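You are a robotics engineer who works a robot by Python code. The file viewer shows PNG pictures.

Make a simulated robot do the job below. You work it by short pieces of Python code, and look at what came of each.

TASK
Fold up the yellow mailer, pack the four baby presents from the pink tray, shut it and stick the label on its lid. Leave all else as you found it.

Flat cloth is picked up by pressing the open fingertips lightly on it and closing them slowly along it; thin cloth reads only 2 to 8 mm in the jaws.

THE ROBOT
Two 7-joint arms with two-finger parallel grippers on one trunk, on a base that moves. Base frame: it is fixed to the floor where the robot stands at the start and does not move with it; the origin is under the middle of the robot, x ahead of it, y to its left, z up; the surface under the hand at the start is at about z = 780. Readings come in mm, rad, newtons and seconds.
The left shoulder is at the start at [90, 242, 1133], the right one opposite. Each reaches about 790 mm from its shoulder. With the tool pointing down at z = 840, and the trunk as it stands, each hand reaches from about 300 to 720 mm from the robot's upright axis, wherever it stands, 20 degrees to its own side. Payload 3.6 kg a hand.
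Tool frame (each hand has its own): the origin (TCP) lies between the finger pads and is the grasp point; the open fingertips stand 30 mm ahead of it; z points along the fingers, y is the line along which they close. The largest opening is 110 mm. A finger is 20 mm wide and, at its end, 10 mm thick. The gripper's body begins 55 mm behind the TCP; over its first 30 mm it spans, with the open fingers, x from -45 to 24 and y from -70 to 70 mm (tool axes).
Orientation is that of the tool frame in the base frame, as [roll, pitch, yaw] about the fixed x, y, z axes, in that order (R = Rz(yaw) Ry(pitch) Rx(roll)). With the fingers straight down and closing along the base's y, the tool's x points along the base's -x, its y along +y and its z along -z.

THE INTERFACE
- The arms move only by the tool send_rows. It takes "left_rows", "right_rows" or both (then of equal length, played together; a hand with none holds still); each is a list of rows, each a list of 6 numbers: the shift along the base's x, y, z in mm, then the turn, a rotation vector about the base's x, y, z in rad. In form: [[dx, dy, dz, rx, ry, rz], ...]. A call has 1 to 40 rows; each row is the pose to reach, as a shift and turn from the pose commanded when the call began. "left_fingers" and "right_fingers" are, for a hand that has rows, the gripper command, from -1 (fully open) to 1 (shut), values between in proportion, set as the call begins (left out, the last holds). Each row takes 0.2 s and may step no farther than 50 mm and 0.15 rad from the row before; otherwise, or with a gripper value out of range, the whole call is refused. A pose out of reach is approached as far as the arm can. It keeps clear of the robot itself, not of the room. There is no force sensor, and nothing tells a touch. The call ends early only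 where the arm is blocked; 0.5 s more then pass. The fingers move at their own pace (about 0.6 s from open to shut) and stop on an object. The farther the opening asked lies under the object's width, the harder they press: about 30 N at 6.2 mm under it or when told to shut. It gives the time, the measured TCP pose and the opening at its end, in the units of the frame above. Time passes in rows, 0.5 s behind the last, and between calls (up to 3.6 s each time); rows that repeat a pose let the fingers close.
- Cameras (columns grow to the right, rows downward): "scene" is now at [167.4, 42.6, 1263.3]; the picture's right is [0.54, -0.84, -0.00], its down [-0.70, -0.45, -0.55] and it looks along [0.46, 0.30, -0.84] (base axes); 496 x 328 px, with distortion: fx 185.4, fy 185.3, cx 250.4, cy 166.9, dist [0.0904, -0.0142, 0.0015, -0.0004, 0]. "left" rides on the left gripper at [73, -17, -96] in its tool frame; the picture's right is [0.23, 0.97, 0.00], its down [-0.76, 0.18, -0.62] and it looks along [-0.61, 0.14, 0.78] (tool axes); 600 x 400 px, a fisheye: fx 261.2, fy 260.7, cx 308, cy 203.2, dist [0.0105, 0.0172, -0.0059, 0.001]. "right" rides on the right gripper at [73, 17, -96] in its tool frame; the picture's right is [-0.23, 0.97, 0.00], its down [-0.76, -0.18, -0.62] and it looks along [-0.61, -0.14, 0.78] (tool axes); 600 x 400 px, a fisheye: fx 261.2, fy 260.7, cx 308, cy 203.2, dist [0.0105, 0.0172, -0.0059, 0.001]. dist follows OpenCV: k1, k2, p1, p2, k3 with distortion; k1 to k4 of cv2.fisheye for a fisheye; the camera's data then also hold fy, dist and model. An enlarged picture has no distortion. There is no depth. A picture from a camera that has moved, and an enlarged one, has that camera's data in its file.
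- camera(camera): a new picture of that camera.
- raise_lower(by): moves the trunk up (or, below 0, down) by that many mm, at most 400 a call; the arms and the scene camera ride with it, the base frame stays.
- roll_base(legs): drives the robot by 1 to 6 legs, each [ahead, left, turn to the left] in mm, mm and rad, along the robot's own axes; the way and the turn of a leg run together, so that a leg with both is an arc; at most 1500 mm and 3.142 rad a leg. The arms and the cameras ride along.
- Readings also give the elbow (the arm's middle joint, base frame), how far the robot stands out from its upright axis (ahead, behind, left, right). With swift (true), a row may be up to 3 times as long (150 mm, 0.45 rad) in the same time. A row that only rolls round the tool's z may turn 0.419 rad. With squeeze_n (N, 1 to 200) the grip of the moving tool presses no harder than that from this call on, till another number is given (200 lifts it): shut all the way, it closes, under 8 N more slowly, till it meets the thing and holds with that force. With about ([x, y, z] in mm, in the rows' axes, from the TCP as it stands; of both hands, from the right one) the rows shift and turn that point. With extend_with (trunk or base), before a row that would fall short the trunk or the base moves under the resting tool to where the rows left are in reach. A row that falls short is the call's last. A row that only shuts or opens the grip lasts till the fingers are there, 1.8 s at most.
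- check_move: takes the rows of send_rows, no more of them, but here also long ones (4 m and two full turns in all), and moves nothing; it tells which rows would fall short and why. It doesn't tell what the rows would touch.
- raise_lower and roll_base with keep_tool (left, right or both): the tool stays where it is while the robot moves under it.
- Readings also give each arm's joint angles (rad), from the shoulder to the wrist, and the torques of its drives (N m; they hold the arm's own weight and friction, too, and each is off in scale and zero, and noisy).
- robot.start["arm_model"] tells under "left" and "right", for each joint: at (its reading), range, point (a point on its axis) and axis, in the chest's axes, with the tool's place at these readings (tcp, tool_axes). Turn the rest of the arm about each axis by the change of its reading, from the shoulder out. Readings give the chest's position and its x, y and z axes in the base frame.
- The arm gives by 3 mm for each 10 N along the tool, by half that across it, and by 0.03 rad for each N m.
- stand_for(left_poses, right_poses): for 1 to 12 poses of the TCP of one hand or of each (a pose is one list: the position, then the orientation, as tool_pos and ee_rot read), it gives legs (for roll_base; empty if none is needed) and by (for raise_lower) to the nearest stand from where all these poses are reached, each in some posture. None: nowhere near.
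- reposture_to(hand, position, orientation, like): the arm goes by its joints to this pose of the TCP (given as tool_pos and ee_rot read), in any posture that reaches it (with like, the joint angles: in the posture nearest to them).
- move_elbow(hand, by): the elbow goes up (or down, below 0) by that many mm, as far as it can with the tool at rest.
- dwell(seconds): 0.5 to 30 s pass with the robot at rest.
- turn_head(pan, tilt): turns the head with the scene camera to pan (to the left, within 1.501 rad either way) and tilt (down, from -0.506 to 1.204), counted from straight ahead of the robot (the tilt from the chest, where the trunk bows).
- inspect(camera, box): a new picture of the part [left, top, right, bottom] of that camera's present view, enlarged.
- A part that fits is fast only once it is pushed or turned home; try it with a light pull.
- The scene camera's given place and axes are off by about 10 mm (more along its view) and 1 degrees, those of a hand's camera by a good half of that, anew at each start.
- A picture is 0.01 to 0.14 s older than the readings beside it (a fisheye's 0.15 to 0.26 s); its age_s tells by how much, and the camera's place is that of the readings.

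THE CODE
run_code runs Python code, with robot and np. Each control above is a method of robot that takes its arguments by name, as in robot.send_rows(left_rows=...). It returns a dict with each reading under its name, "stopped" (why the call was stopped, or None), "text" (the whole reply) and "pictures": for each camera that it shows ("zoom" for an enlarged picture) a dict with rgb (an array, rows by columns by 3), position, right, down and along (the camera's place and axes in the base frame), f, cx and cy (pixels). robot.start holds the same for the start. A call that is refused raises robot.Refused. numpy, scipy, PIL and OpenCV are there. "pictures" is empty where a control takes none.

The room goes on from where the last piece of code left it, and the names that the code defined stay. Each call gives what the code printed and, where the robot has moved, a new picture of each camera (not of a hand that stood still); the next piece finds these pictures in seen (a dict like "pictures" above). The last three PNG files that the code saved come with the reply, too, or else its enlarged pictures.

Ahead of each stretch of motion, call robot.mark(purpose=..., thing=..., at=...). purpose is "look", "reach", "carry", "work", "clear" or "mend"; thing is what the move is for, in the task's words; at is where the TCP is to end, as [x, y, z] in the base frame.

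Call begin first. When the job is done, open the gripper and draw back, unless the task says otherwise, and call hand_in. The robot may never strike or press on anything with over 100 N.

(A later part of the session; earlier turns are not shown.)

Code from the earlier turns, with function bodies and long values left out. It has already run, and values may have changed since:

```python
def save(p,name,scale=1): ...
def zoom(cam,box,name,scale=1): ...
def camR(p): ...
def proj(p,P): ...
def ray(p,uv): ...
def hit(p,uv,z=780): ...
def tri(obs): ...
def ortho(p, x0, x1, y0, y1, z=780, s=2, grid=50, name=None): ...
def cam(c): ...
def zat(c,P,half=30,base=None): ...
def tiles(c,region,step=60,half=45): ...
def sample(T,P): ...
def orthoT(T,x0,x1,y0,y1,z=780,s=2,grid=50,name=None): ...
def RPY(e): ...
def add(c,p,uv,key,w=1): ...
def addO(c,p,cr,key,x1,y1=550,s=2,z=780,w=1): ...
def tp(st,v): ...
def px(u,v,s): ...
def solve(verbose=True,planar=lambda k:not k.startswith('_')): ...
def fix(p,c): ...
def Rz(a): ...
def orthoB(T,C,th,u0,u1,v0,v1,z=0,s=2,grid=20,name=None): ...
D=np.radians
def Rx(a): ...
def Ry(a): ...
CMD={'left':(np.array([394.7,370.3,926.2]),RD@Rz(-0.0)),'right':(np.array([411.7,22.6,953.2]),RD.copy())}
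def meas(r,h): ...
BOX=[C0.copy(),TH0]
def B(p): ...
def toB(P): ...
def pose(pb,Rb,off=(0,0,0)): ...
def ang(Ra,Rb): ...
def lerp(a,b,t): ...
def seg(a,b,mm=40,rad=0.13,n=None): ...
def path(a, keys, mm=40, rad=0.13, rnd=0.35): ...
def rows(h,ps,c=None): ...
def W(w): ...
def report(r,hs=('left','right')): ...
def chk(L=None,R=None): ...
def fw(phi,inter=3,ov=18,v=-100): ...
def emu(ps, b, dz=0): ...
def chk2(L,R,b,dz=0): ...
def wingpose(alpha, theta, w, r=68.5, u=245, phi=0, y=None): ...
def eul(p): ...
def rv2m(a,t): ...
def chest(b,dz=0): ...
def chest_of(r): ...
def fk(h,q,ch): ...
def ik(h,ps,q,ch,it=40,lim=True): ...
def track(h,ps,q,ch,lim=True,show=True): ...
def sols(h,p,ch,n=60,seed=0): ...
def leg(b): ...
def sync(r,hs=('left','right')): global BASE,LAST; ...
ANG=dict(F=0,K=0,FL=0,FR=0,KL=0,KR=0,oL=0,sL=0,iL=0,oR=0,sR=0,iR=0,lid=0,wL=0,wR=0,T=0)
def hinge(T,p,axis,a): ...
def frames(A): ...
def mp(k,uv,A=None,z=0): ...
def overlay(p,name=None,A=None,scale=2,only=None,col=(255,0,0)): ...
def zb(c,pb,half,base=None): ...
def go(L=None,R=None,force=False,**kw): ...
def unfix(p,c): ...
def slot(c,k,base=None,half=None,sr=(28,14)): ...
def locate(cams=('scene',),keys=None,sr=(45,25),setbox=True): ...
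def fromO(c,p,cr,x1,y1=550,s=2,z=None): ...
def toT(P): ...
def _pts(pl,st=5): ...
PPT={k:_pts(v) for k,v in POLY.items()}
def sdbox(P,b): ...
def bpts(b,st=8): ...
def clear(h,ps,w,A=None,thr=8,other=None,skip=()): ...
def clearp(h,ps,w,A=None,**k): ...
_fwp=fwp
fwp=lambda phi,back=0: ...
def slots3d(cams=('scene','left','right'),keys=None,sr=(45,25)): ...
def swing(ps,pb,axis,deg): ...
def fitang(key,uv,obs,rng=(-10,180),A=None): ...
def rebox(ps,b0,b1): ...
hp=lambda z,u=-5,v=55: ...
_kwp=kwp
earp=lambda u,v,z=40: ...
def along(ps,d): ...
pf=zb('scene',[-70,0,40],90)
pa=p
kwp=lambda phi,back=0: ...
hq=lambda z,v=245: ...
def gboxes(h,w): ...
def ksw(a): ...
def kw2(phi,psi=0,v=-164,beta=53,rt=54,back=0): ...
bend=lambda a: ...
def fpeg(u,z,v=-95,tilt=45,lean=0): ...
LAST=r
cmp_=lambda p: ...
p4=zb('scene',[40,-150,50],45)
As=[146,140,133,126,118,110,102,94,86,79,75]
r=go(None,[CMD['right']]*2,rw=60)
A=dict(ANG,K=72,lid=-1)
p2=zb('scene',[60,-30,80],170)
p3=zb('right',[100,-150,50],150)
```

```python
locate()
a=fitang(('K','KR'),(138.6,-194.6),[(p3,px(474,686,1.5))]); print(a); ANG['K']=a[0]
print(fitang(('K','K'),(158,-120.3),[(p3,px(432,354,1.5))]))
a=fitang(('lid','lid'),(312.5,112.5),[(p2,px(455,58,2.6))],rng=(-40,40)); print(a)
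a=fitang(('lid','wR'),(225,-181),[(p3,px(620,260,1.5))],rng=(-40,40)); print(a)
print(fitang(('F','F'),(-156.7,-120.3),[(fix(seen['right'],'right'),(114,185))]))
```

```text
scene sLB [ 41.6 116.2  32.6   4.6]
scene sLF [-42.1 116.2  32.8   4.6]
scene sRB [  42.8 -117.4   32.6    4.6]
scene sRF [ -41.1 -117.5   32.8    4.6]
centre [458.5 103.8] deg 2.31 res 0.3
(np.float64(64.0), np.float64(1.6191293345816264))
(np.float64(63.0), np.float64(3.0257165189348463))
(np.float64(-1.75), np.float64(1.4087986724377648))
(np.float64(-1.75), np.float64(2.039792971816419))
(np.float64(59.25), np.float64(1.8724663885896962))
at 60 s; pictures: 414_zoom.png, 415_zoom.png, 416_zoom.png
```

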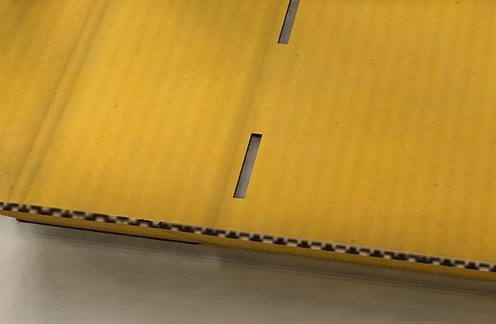

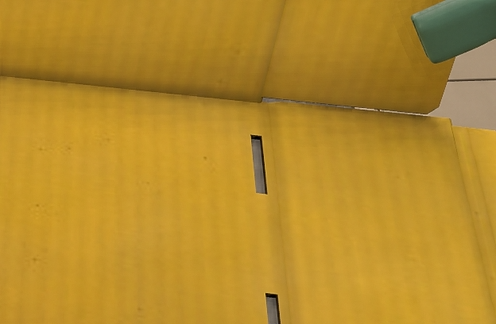

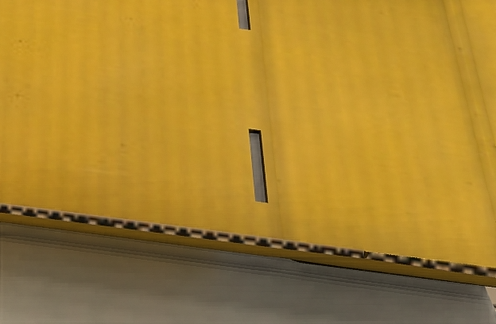

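```python
ANG.update(K=63.5,lid=-1.8,F=63)
def touch(h,key,uv,Rb,w,A,off=(0,0,30),parts=('tip','fin'),sgn=-1,gap=1.0):
    # pose with point off over the panel's point uv, moved along the panel's normal (outer side) until the finger just touches
    F=frames(A)[key]; n=F[1][:,2]*sgn; p0=F[0]+F[1]@np.array([uv[0],uv[1],-1.]); P=PPT[key]@F[1].T+F[0]
    G=[b for k,b in gboxes(h,w).items() if k.startswith(parts)]
    for d in np.arange(45,-15,-0.5):
        t=p0+n*d-Rb@np.array(off,float)
        if min(sdbox((P-t)@Rb,b).min() for b in G)<1+gap: break
    return pose(t,Rb)
Rk=Rz(-BOX[1])@_kwp(68,beta=74)[1]
def kear(psi,d=46,K=63.5,gap=1):
    return touch('right','KR',(79+46,-120-d),Rk,60,dict(ANG,K=K,KR=psi),off=(0,35,30),parts=('tip+','fin+'),gap=gap)
print(Rk[:,1])
psis=[0,15,35,55,75,95,115,130,143]; Ks=[63.5,68,70,70,68,65,62,58,56]
Rr=[kear(0,gap=6)]+[kear(a,K=k) for a,k in zip(psis,Ks)]
for p in Rr: print(toB(p[0]+p[1]@np.array([0,35,30])).round())
clearp('right',Rr,60,[dict(ANG,K=k,KR=a) for a,k in zip([0]+psis,[63.5]+Ks)],skip=('KR',),thr=12)
chk(None,Rr)
```

```text
[ 0.92718385  0.         -0.37460659]
[ 111. -166.   34.]
[ 107. -166.   37.]
[  92. -166.   43.]
[  75. -161.   49.]
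[  63. -152.   54.]
[  56. -138.   58.]
[  57. -121.   60.]
[  62. -106.   60.]
[ 70. -95.  59.]
[ 77. -87.  56.]
every row is in reach
at 60 s; pictures: scene
```

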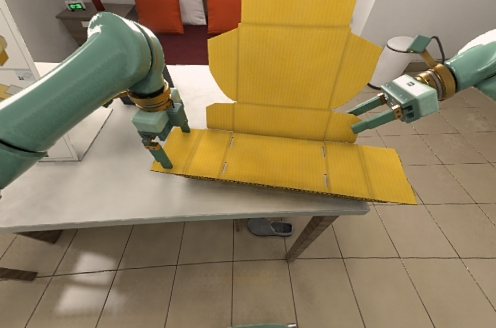

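```python
robot.mark(purpose='work',thing='yellow mailer: fold the back right ear in',at=list(Rr[-1][0]))
R1=seg(CMD['right'],Rr[0]); clearp('right',R1,60,thr=4)
r=go(None,[cmp_(p) for p in R1+Rr[2:]])
A=dict(ANG,K=58,KR=138)
p2=zb('scene',[80,-100,50],70); overlay(p2,'z1.png',scale=2.6,A=A)
p3=zb('right',[80,-100,50],130); overlay(p3,'z2.png',scale=1.5,A=A)
```

```text
right tcpB [  49.3 -114.9   75.7] errB [2.2 1.1 0.7] rot [-0.003 -0.001 -0.002] w 60.3 q [ 0.91  0.9  -0.54  1.7  -1.31  1.32 -1.18] elb [ 298. -353.  861.]
at 63 s; pictures: scene, right, z1.png, z2.png
```

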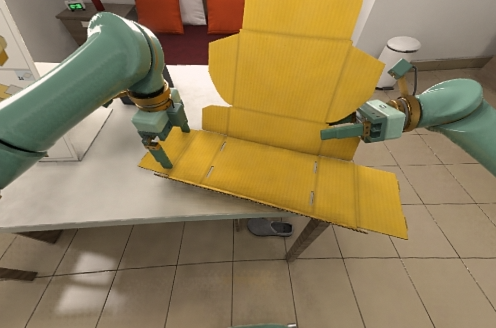

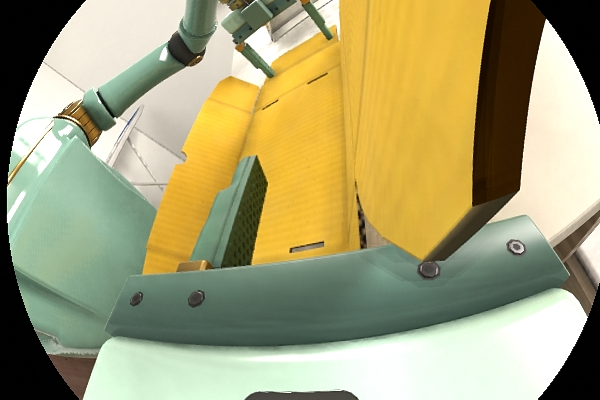

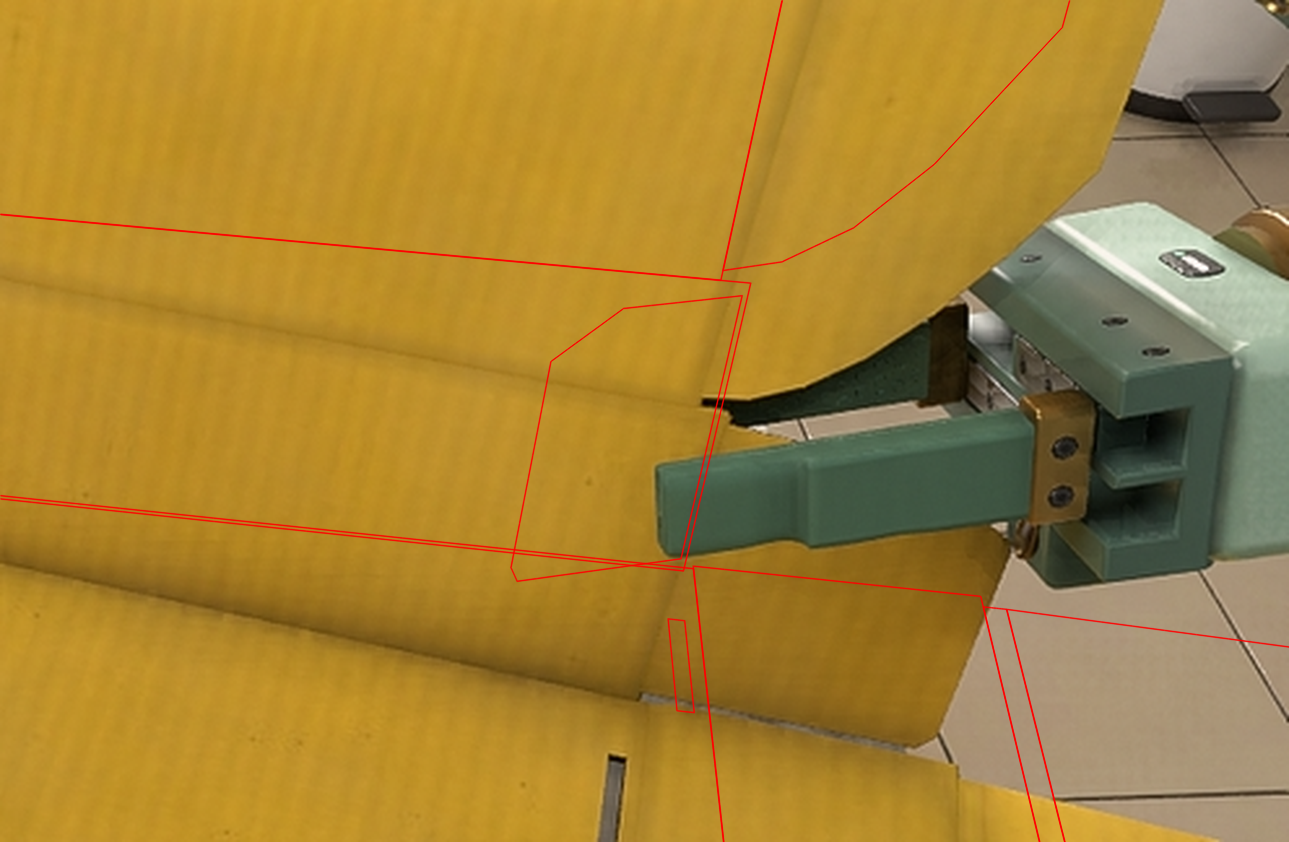

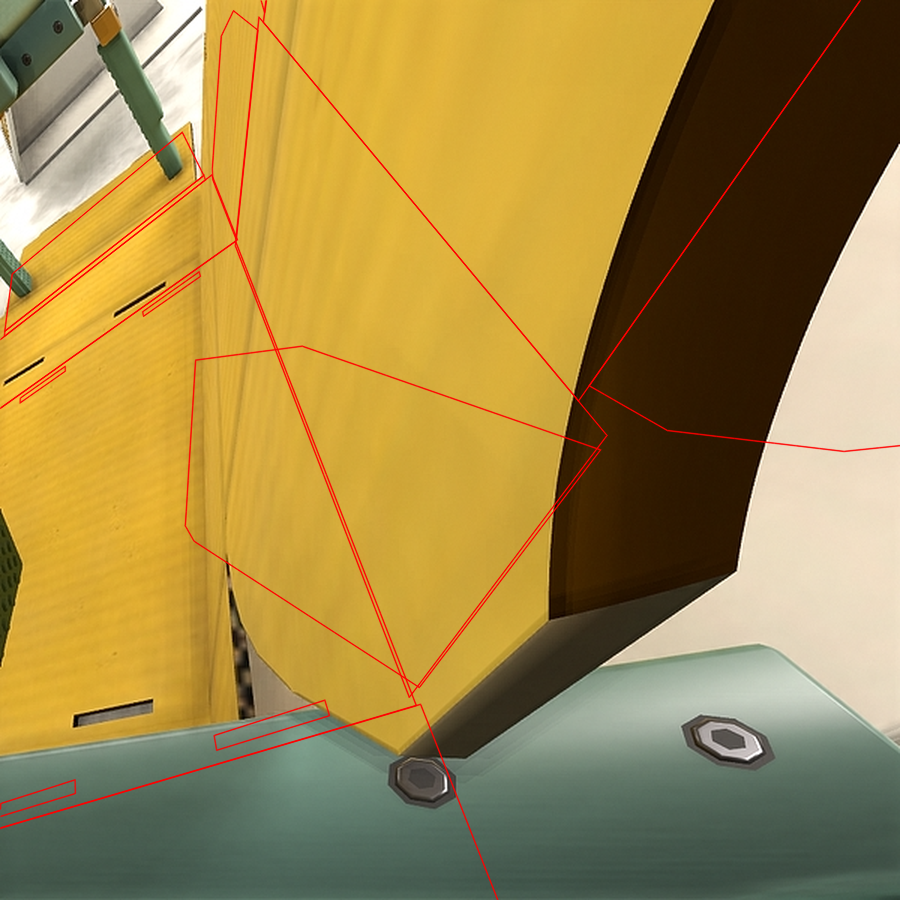

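```python
print(LAST['text'])
BOX[1]-=D(7); BOX[0]=BOX[0]+[-30,2,0]
locate(sr=(50,30))
print(toT(BOX[0]),[toT(B(p)).round() for p in[(-79,-123,0),(79,-123,0),(-79,123,0)]])
A=dict(ANG,K=70,KR=20)
p2=zb('scene',[30,0,50],160); overlay(p2,'z1.png',scale=2.6,A=A)
p3=zb('left',[0,245,0],150); overlay(p3,'z2.png',scale=1.5,A=A)
```

```text
clock: 62.8
left_tool_pos: [448.9, 350.1, 812.0]
left_ee_rot: [-3.141, -0.002, 1.607]
left_width: 109.9
left_joint angles: [1.484, 0.522, -1.028, 1.634, 2.15, -2.44, 0.108]
left_joint torques: [14.29, -0.54, 5.23, 1.62, 0.18, -0.02, -0.05]
left_elbow: [222.4, 507.7, 923.1]
right_tool_pos: [512.4, -9.0, 857.4]
right_ee_rot: [-2.177, -1.099, 0.698]
right_width: 60.3
right_joint angles: [0.908, 0.904, -0.536, 1.703, -1.306, 1.321, -1.176]
right_joint torques: [9.58, 5.35, 6.64, 3.93, 0.85, -0.31, 0.06]
right_elbow: [298.3, -353.2, 861.3]
right joints allow a turn about the tool's z of: [4.363, -1.745]
trunk travel left (down, up): [-141.0, 622.0]
robot x, y, heading: [-72.1, 46.8, 0.247]
stands out: [654.0, 303.0, 452.0, 555.0]
chest position: [37.3, 73.6, 1028.2]
chest axes: [[0.917, 0.232, -0.3246], [-0.2452, 0.9695, 0.0002], [0.3147, 0.0794, 0.9459]]
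head pan, tilt: [-0.051, 0.948]
scene sLB [ 37.7 137.7  32.6   5. ]
scene sLF [-46.  139.5  32.6   5.2]
scene sRB [ 33.  -95.8  32.6   5.2]
scene sRF [-50.9 -93.8  33.    5.4]
centre [423.8 128.2] deg -5.89 res 0.2
[102.1244925  205.86745365   2.        ] [array([-12., 114.,   2.]), array([138.,  64.,   2.]), array([ 66., 348.,   2.])]
at 63 s; pictures: z1.png, z2.png
```

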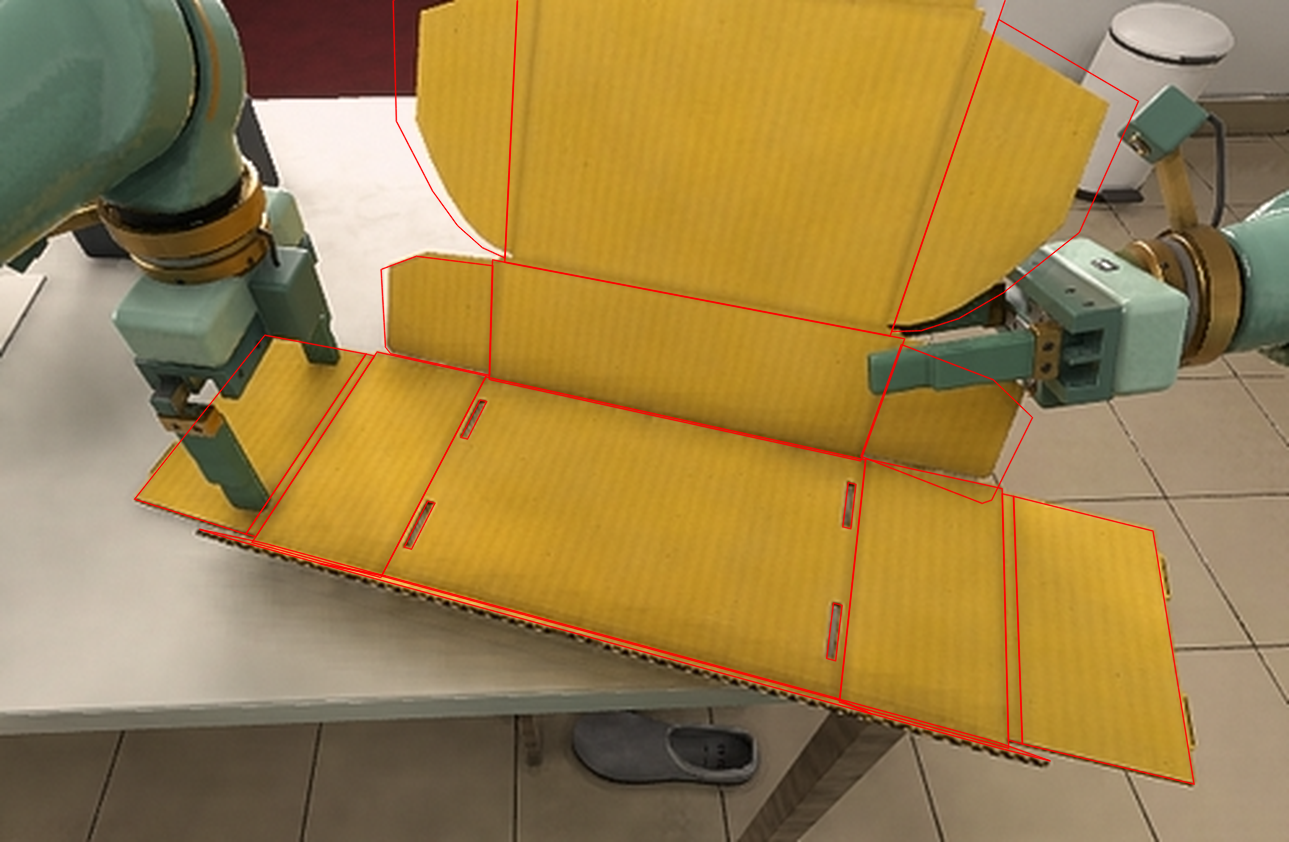

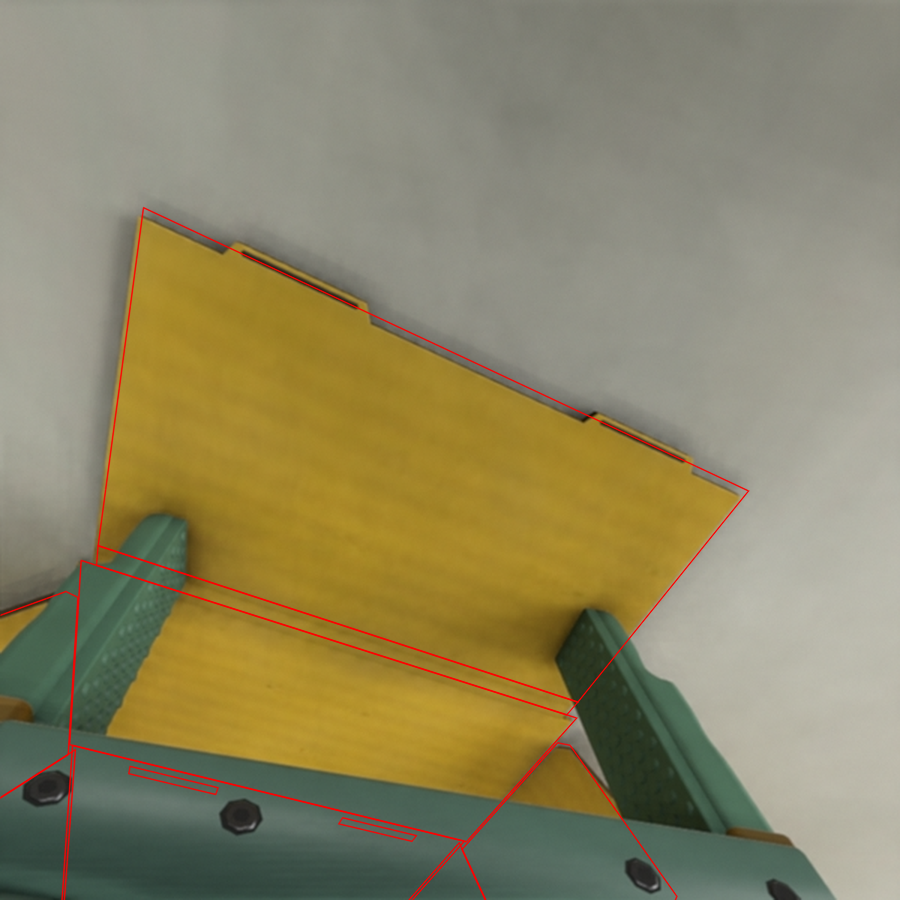

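```python
CMD['left']=meas(LAST,'left')
a=fitang(('K','KL'),(138.6,194.6),[(p2,px(391,263,2.6))],A=dict(ANG,lid=-1.8)); print(a)
print(fitang(('K','lid'),(312.5,-112.5),[(p2,px(984,10,2.6))],A=dict(ANG,lid=-1.8)))
ANG['K']=65
print(clear('right',meas(LAST,'right'),60,thr=10))
for K,beta in ((65,53),(75,53),(65,62)):
    f=lambda psi:kw2(K,psi,v=-166,beta=beta,rt=52)
    ps=[f(a) for a in range(0,141,10)]
    print(K,beta); clearp('right',ps,3,[dict(ANG,K=K,KR=a) for a in range(0,141,10)],skip=('KR',),thr=7)
    chk(None,ps)
```

```text
(np.float64(56.25), np.float64(1.2059245915337904))
(np.float64(59.25), np.float64(0.9224697129119362))
[('KR', 'sens', 1.5), ('wR', 'cam', -12.2)]
65 53
every row is in reach
75 53
right hand would fall short: row 7, 8, 9 (row 7: joint 4 at its end (1 is at the shoulder); short by 7.0 mm and 0.087 rad; another posture of the arm reaches the last pose; with extend_with the robot looks for a place from which the rows are in reach)
65 62
every row is in reach
at 63 s; pictures: scene
```

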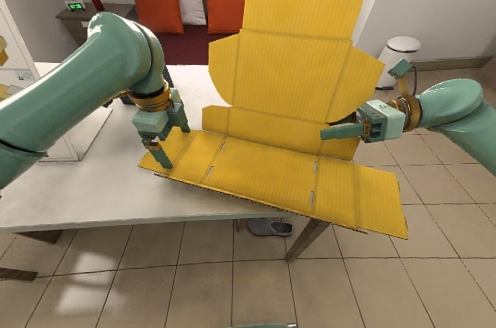

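```python
def fitang(key,uv,obs,rng=(-10,180),A=None,z=-1):
    A=dict(A or ANG); best=None
    for a in np.arange(*rng,0.25):
        A[key[0]]=a; P=B(mp(key[1],uv,A,z)); e=sum(np.linalg.norm(np.cross(P-p['position'],ray(p,q)[0]))**2 for p,q in obs)
        if best is None or e<best[1]: best=(a,e)
    return float(best[0]),round(float(np.sqrt(best[1])),1)
print('now',fitang(('F','FL'),(-138.6,194.6),[(p2,px(199,531,2.6))]),fitang(('F','FR'),(-138.6,-194.6),[(p2,px(1048,762,2.6))]))
sv=list(BOX); BOX[:]=[np.array([458.4,105,sv[0][2]]),D(2.18)]
print('t=36',fitang(('F','FL'),(-138.6,194.6),[(pa,px(170,463,2.6))]),fitang(('F','FR'),(-138.6,-194.6),[(pa,px(1176,626,2.6))]))
print('t=31',fitang(('F','FL'),(-138.6,194.6),[(pf,px(133,455,2.6))]),fitang(('F','FR'),(-138.6,-194.6),[(pf,px(1270,535,2.6))]))
BOX[:]=sv
p=zb('scene',[-100,0,60],40); overlay(p,'z1.png',scale=2.6)
```

```text
now (63.0, 0.3) (63.25, 0.5)
t=36 (64.75, 0.2) (65.0, 0.3)
t=31 (64.75, 0.8) (64.75, 0.6)
at 63 s; pictures: z1.png
```

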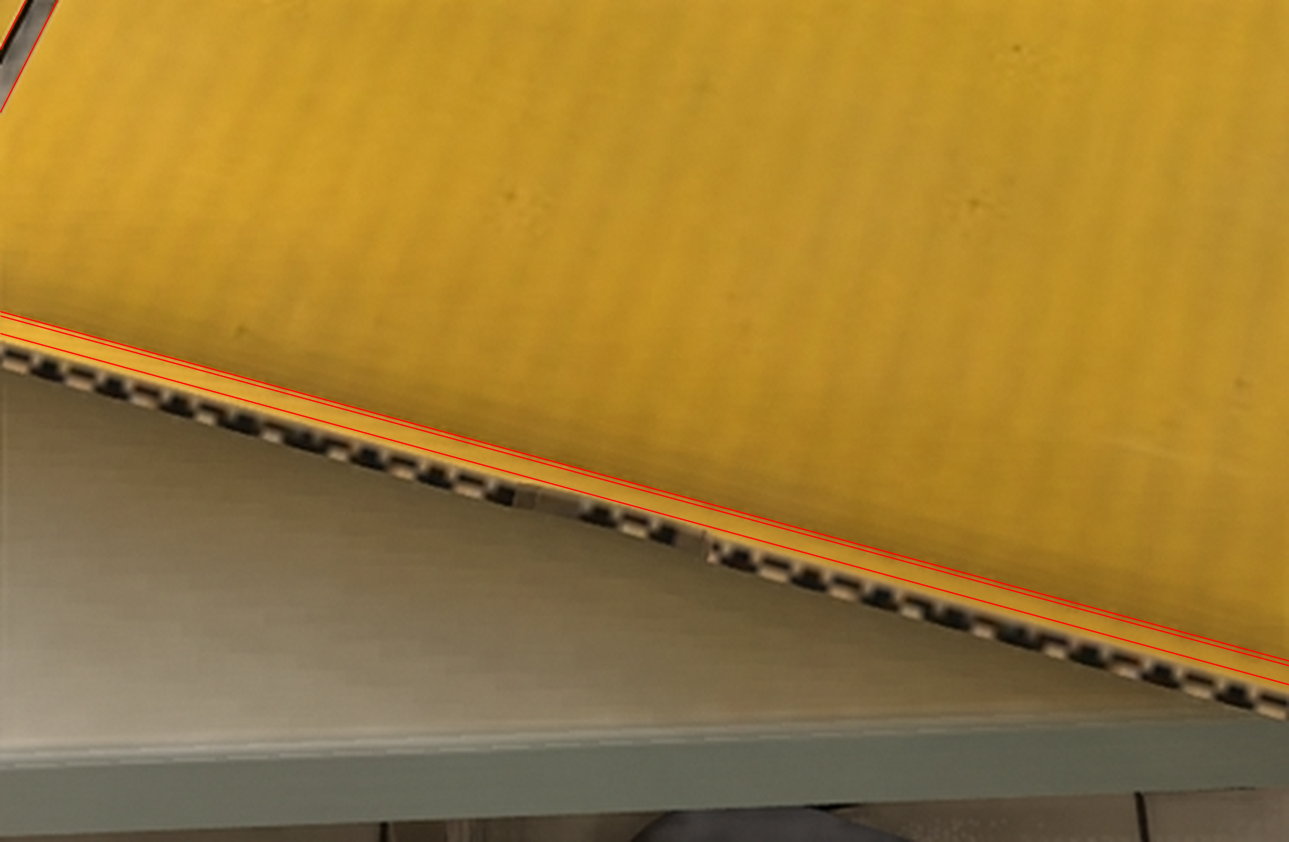

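```python
ANG['K']=60
fe=lambda psi,K=63:kw2(K,psi,v=-166,beta=56,rt=52)
c=CMD['right']; via=(c[0]+Rz(BOX[1])@np.array([0,-35,0]),c[1])
Rr=[c]+path(c,[via,cmp_(fe(0,62))],mm=22); clearp('right',Rr,60,thr=5)
Lp=[(CMD['left'][0]+[0,0,-z],CMD['left'][1]) for z in(4,7.5)]
robot.mark(purpose='mend',thing='yellow mailer: back right ear',at=list(Rr[-1][0]))
r=go(Lp,Rr); print(r['left_joint torques'])
locate()
p3=zb('right',[100,-150,50],150); overlay(p3,'z2.png',scale=1.5)
```

```text
0 [('K', 'tip+', 4.7), ('lid', 'tip+', 4.7), ('KR', 'sens', 1.5), ('wR', 'cam', -11.2)]
1 [('K', 'tip+', 4.7), ('lid', 'tip+', 4.7)]
left tcpB [  2.3 223.4  30.1] errB [0.1 0.1 7.3] rot [-0.002 -0.     0.   ] w 109.9 q [ 1.48  0.52 -1.02  1.62  2.15 -2.44  0.1 ] elb [220. 505. 920.]
right tcpB [ 113.4 -189.5   58.5] errB [3.1 1.4 0.1] rot [ 0.004  0.002 -0.001] w 60.3 q [ 1.01  1.05 -0.64  1.65 -1.43  1.52 -1.11] elb [ 303. -376.  908.]
[7.08, 1.06, 0.79, -0.19, -0.4, -0.16, -0.04]
scene sLB [ 41.9 116.7  32.6   4.6]
scene sLF [-41.8 116.8  32.6   4.6]
scene sRB [  41.9 -116.7   32.8    4.6]
scene sRF [ -41.9 -116.5   33.     4.6]
centre [423.8 128.2] deg -5.91 res 0.2
at 65 s; pictures: scene, right, z2.png
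```

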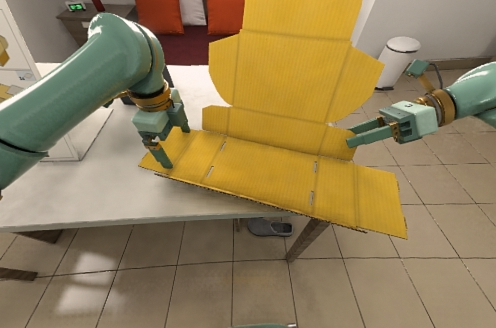

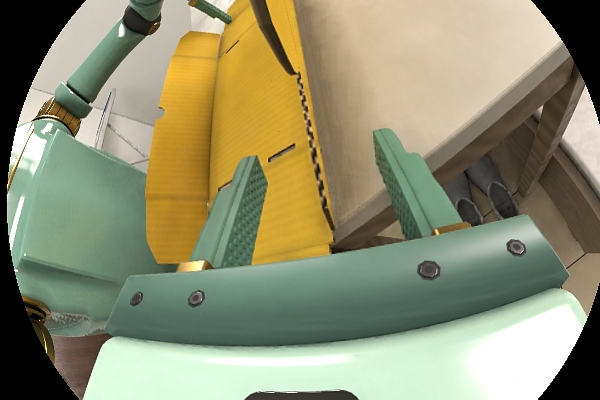

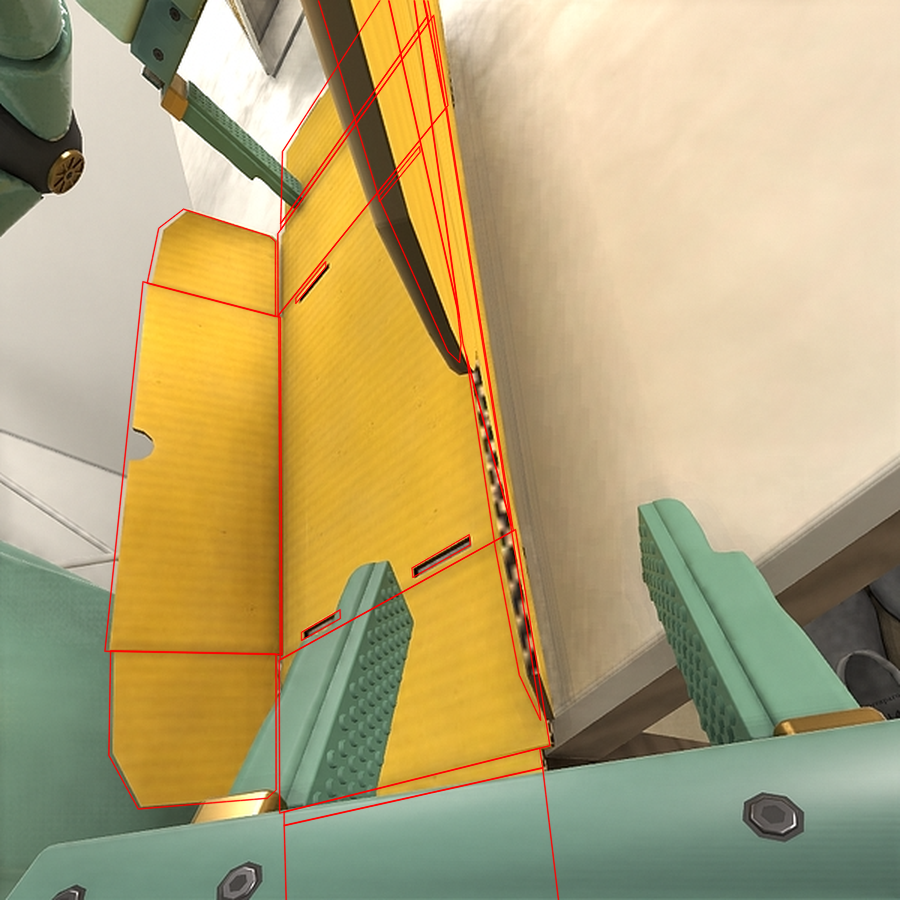

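```python
cmp_=lambda p:(p[0]-Rz(BOX[1])@np.array([2.3,0.8,0.7]),p[1])
robot.mark(purpose='work',thing='yellow mailer: fold the back right ear in',at=list(fe(140,64)[0]))
psis=[0,0,5]+list(np.arange(13,141,8.45))
Rr=[cmp_(fe(a,62 if i<3 else 64)) for i,a in enumerate(psis)]; print(psis[-1])
r=go(None,Rr,rw=0); print(r['right_joint torques'])
A=dict(ANG,K=64,KR=138)
p3=zb('right',[70,-90,50],150); overlay(p3,'z1.png',scale=1.5,A=A)
p2=zb('scene',[30,0,50],160); overlay(p2,'z2.png',scale=2.6,A=A)
```

```text
139.75
right tcpB [ 69.  -66.2  82.2] errB [3.3 0.5 2.1] rot [-0.01  -0.008 -0.01 ] w 2.2 q [ 2.2   0.1  -2.04  1.5  -2.38  2.44  1.39] elb [ 408.  -88. 1104.]
[14.37, -0.05, 7.93, -1.96, -0.5, -0.86, 0.07]
at 69 s; pictures: scene, right, z1.png, z2.png
```

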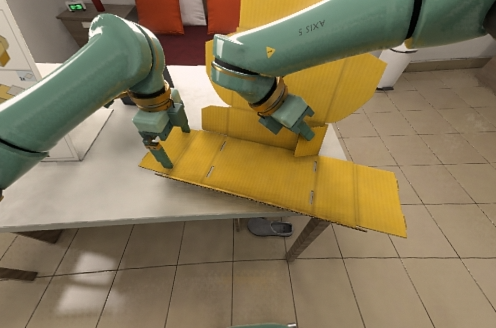

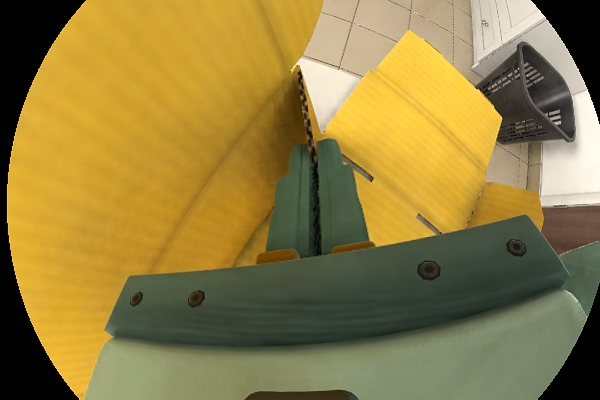

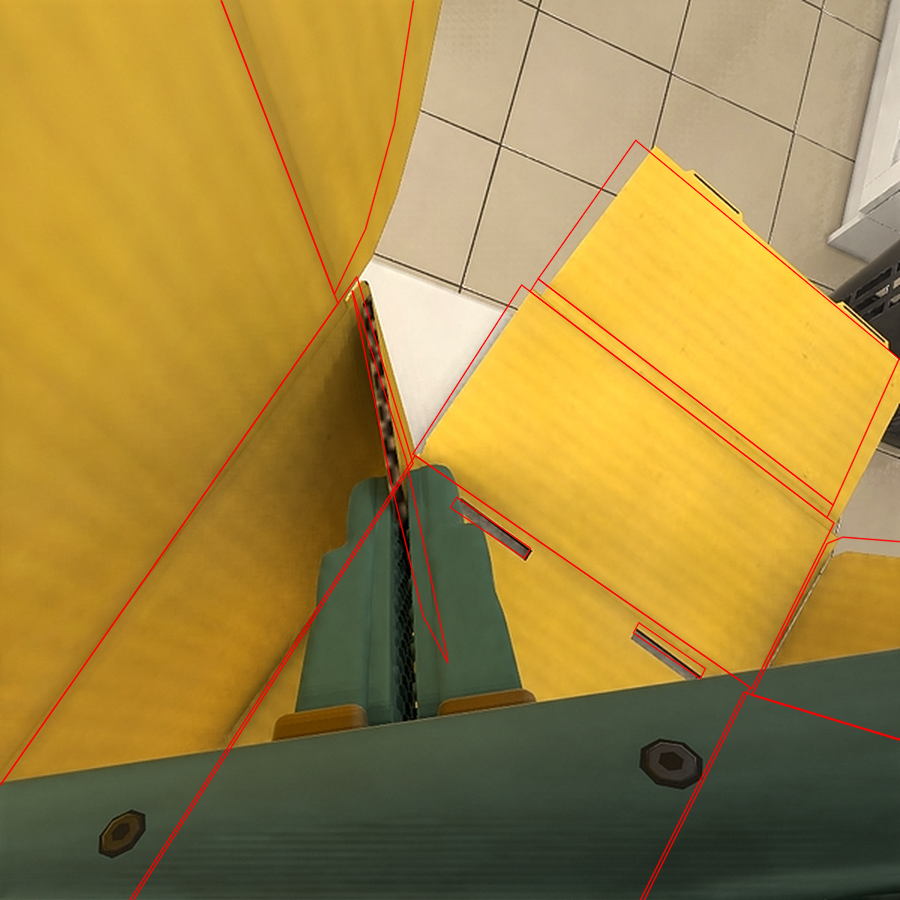

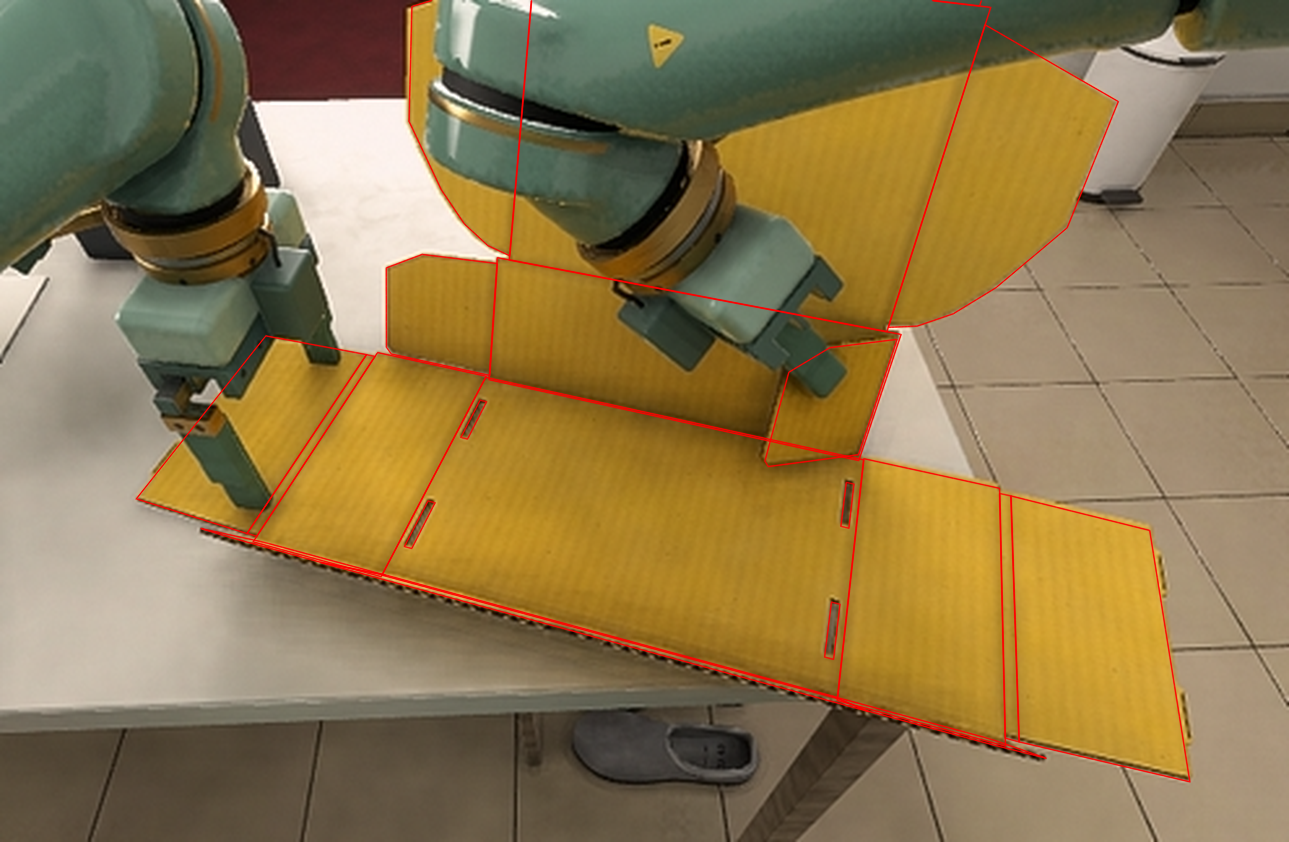

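```python
def fe2(F,psi=0,back=0,v=-162,beta=15,rt=43):
    p=_fwp(F,back,v=v,beta=beta,rt=rt); e=np.array([-np.cos(D(F)),0,np.sin(D(F))])
    return swing(p,(-79,-120,-1),e,psi)
Ra=[cmp_(fe(a,63)) for a in(131.5,123,114.5,106,98)]
Rb=path(Ra[-1],[along(Ra[-1],-50),fe2(88,0,back=55)],mm=35,rad=0.14); print(len(Rb))
A=dict(ANG,K=61,KR=75)
clearp('right',Rb,50,A,thr=6)
print('in'); clearp('right',[fe2(88,0,b) for b in(40,20,0)],90,A,thr=6)
Fs=list(range(88,143,8)); print('wall'); clearp('right',[fe2(f) for f in Fs],3,[dict(A,F=f) for f in Fs],skip=('FR',),thr=8)
Ps=list(range(0,141,10)); print('ear'); clearp('right',[fe2(84,a) for a in Ps],3,[dict(A,F=84,FR=a) for a in Ps],skip=('FR',),thr=8)
chk(None,Ra[-1:]+Rb[::2]+[fe2(88)]+[fe2(f) for f in (115,142,115,84)]+[fe2(84,a) for a in Ps])
```

```text
14
in
wall
6 [('KR', 'cam', -1.6)]
ear
right hand would fall short: row 6, 7, 8, 9, 10, 13, 14, 15, 16, 19, 20, 21, 22, 23, 24, 25, 26, 27, 28 (row 6: joint 4 at its end (1 is at the shoulder); short by 19.0 mm and 0.244 rad; another posture of the arm reaches the last pose; with extend_with the robot looks for a place from which the rows are in reach)
at 69 s; pictures: scene
```

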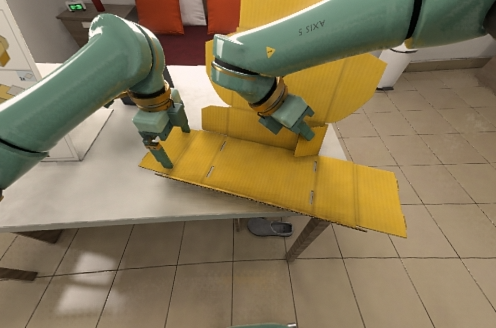

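```python
Bc=[BOX[0].copy(),BOX[1]]; piv=B([0,140,0]); Q=Rz(D(15)); Bn=[piv+Q@(Bc[0]-piv),Bc[1]+D(15)]; print(Bn,toT(Bn[0]))
def boxat(t): return [piv+Rz(D(15)*t)@(Bc[0]-piv),Bc[1]+D(15)*t]
Rt=[rebox(Ra[-1],Bc,boxat(t)) for t in np.linspace(0,1,7)[1:]]; Lt=[rebox(CMD['left'],Bc,boxat(t)) for t in np.linspace(0,1,7)[1:]]
BOX[:]=Bn
Rb=path(Rt[-1],[along(Rt[-1],-50),fe2(88,0,back=55)],mm=35,rad=0.14)
chk(Lt[-1:],[Ra[-1],Rt[-1]]+Rb[::2]+[fe2(88)]+[fe2(f) for f in (115,142,115,84)]+[fe2(84,a) for a in Ps])
for beta in (15,25,35):
    print(beta,clear('right',fe2(141,beta=beta),3,dict(A,F=140),skip=('FR',),thr=15),clear('right',fe2(141,beta=beta),3,dict(A,F=140,KR=90),skip=('FR',),thr=15))
BOX[:]=Bc
```

```text
[array([460.33544227, 129.26379685, 781.65939391]), np.float64(0.1587040643806073)] [138.03713685 198.91285569   2.        ]
right hand would fall short: row 19, 20, 21, 22, 23, 24, 25 (row 19: joint 6, 7 at its end (1 is at the shoulder); short by 2.0 mm and 1.012 rad; another posture of the arm reaches the last pose; with extend_with the robot looks for a place from which the rows are in reach)
15 [('lid', 'cam', 13.1), ('KR', 'cam', -7.8), ('wR', 'wrist', -4.6), ('oR', 'tip+', 14.9)] [('lid', 'cam', 13.1), ('KR', 'cam', -6.8), ('wR', 'wrist', -4.6), ('oR', 'tip+', 14.9)]
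25 [('KR', 'cam', 1.7), ('wR', 'cam', 10.2), ('oR', 'tip+', 14.1), ('iR', 'body', 13.7)] [('KR', 'cam', 4.7), ('wR', 'cam', 10.2), ('oR', 'tip+', 14.1), ('iR', 'body', 13.7)]
35 [('wR', 'cam', 9.5), ('oR', 'tip+', 13.3), ('iR', 'body', 7.2), ('table', 'tip+', 15.0)] [('wR', 'cam', 9.5), ('oR', 'tip+', 13.3), ('iR', 'body', 7.2), ('table', 'tip+', 15.0)]
at 69 s; pictures: scene
```

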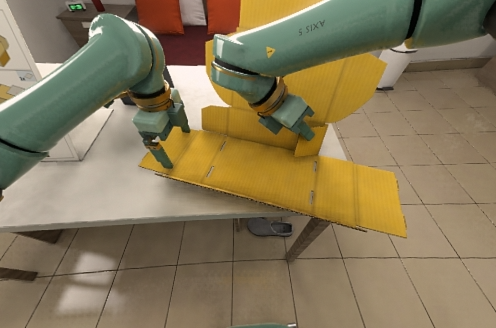

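```python
flip=lambda p:(p[0],p[1]@Rz(np.pi))
BOX[:]=Bn
for beta in (10,22):
    ff=lambda F,psi=0,back=0:flip(fe2(F,psi,back,beta=beta))
    Rb=path(Rt[-1],[along(Rt[-1],-50),ff(88,0,55)],mm=35,rad=0.14); print(beta,len(Rb))
    clearp('right',Rb,50,A,thr=6)
    print('wall'); clearp('right',[ff(f) for f in Fs+[141]],3,[dict(A,F=f) for f in Fs+[141]],skip=('FR',),thr=8)
    print('ear'); clearp('right',[ff(84,a) for a in Ps],3,[dict(A,F=84,FR=a) for a in Ps],skip=('FR',),thr=8)
    ps=[Ra[-1],Rt[-1]]+Rb[::2]+[ff(88)]+[ff(f) for f in (115,142,115,84)]+[ff(84,a) for a in Ps[::2]]
    chk(Lt[-1:],ps)
track('right',ps,LAST['right_joint angles'],chest_of(LAST));
BOX[:]=Bc
```

```text
10 13
wall
6 [('KR', 'sens', -1.6), ('wR', 'wrist', 6.7)]
7 [('KR', 'sens', -7.0), ('wR', 'wrist', -13.9)]
ear
every row is in reach
22 13
wall
ear
every row is in reach
0 [ 2.2   0.59 -1.83  2.2  -2.52  2.03  1.37] err 0.0 elbow [ 408. -237. 1095.] wrist [ 369.   44. 1039.]
1 [ 2.16  0.64 -1.82  2.02 -2.49  1.77  1.06] err 0.0 elbow [ 406. -251. 1083.] wrist [ 430.   34. 1039.]
2 [ 2.23  0.64 -1.79  2.06 -2.44  1.84  1.05] err 0.0 elbow [ 401. -252. 1102.] wrist [ 412.   35. 1069.]
3 [ 2.21  0.7  -1.7   2.09 -2.33  1.92  1.2 ] err 0.0 elbow [ 396. -271. 1097.] wrist [ 411.   18. 1090.]
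4 [ 2.15  0.79 -1.61  2.11 -2.25  1.94  1.37] err 0.0 elbow [ 389. -294. 1080.] wrist [ 418.   -6. 1095.]
5 [ 2.08  0.88 -1.52  2.14 -2.16  1.94  1.55] err 0.0 elbow [ 378. -320. 1062.] wrist [ 423.  -36. 1097.]
6 [ 1.99  0.99 -1.42  2.18 -2.06  1.9   1.75] err 0.0 elbow [ 361. -348. 1044.] wrist [ 424.  -70. 1094.]
7 [ 1.9   1.12 -1.32  2.22 -1.95  1.82  1.96] err 0.0 elbow [ 336. -378. 1028.] wrist [ 422. -108. 1088.]
8 [ 1.8   1.26 -1.25  2.28 -1.81  1.69  2.17] err 0.0 elbow [ 303. -407. 1019.] wrist [ 414. -147. 1078.]
9 [ 1.69  1.21 -1.31  2.3  -1.92  1.55  2.26] err 0.0 elbow [ 314. -397. 1000.] wrist [ 412. -126. 1028.]
10 [ 1.73  0.99 -1.41  1.83 -1.69  1.89  1.98] err 0.0 elbow [ 361. -347.  993.] wrist [ 524. -108. 1005.]
11 [ 1.74  0.75 -1.6   1.31 -1.61  2.3   1.63] err 0.0 elbow [ 399. -282.  982.] wrist [613. -94. 933.]
12 [ 1.73  0.99 -1.41  1.83 -1.68  1.88  1.98] err 0.0 elbow [ 361. -347.  994.] wrist [ 524. -108. 1005.]
13 [ 1.69  1.24 -1.32  2.36 -1.97  1.5   2.31] err 0.0 elbow [ 307. -403. 1002.] wrist [ 395. -129. 1026.]
14 [ 1.69  1.24 -1.32  2.36 -1.97  1.5   2.31] err 0.0 elbow [ 307. -403. 1002.] wrist [ 395. -129. 1026.]
15 [ 1.75  1.14 -1.36  2.2  -1.88  1.61  1.85] err 0.0 elbow [ 330. -383. 1004.] wrist [ 436. -115. 1031.]
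16 [ 1.82  1.02 -1.43  2.05 -1.85  1.75  1.43] err 0.0 elbow [ 358. -353. 1011.] wrist [ 469.  -87. 1035.]
17 [ 1.9   0.88 -1.52  1.92 -1.86  1.87  1.05] err 0.0 elbow [ 383. -318. 1023.] wrist [ 491.  -50. 1038.]
18 [ 1.98  0.74 -1.62  1.82 -1.88  1.97  0.7 ] err 0.0 elbow [ 401. -280. 1040.] wrist [ 500.   -8. 1039.]
19 [ 2.05  0.62 -1.71  1.77 -1.9   2.03  0.39] err 0.0 elbow [ 413. -243. 1057.] wrist [ 493.   35. 1039.]
20 [ 2.11  0.5  -1.79  1.77 -1.93  2.05  0.12] err 0.0 elbow [ 418. -210. 1075.] wrist [ 472.   73. 1038.]
21 [ 2.16  0.41 -1.84  1.82 -1.96  2.05 -0.11] err 0.0 elbow [ 418. -182. 1090.] wrist [ 439.  101. 1035.]
at 69 s; pictures: scene
```

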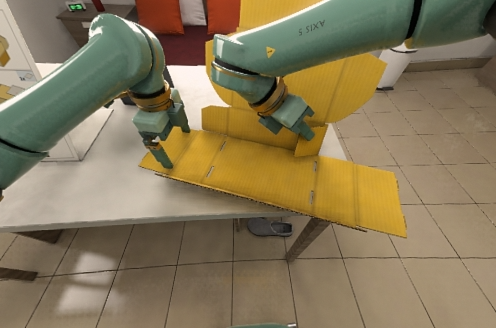

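```python
robot.dwell(seconds=3)
robot.mark(purpose='mend',thing='yellow mailer: turn it square again',at=list(Rt[-1][0]))
lift=lambda p,z:(p[0]+[0,0,z],p[1])
Lp=[lift(CMD['left'],min(4,i)) for i in range(5)]+[lift(p,4) for p in Lt]+[Lt[-1]]
r=go(Lp,Ra+Rt); print(r['left_joint torques'])
BOX[:]=Bn; locate()
Rb=path(CMD['right'],[along(CMD['right'],-50),cmp_(ff(88,0,55))],mm=35,rad=0.14); clearp('right',Rb,50,A,thr=6)
robot.mark(purpose='reach',thing='yellow mailer: front right ear',at=list(ff(88)[0]))
r=go(None,[CMD['right']]+Rb,rw=50)
locate()
p2=zb('scene',[30,0,50],160); overlay(p2,'z1.png',scale=2.6,A=A)
p3=zb('scene',[70,-130,50],50); overlay(p3,'z2.png',scale=2.6,A=A)
```

```text
left tcpB [-18.2 221.8  31.7] errB [1.3 0.8 8.9] rot [-0.002 -0.002 -0.009] w 109.3 q [ 1.5   0.59 -1.09  1.73  2.15 -2.35  0.36] elb [210. 522. 929.]
right tcpB [109.2 -89.7  93.8] errB [0.4 1.  2.4] rot [ 0.003 -0.01  -0.009] w 2.2 q [ 2.16  0.64 -1.82  2.02 -2.49  1.78  1.07] elb [ 409. -252. 1083.]
[5.7, 0.0, 0.34, 0.18, 0.18, 0.19, -0.01]
scene sLB [ 45.6 117.8  32.6   5.2]
scene sLF [-38.  119.7  32.6   5.2]
scene sRB [  41.3 -115.7   32.6    5. ]
scene sRF [ -42.7 -113.8   32.8    5.2]
centre [461.5 131.5] deg 7.97 res 0.3
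right tcpB [ -82.7 -192.5  121.1] errB [2.8 2.1 1.1] rot [-0.003 -0.006 -0.003] w 49.8 q [ 1.77  1.25 -1.21  2.3  -1.84  1.7   2.21] elb [ 306. -403. 1017.]
scene sLB [ 41.7 116.8  32.6   4.8]
scene sLF [-41.9 117.   32.6   4.6]
scene sRB [  41.9 -116.8   32.8    4.6]
scene sRF [ -41.9 -116.5   32.8    4.6]
centre [461.5 131.7] deg 7.97 res 0.2
at 79 s; pictures: scene, right, left, z1.png, z2.png
```

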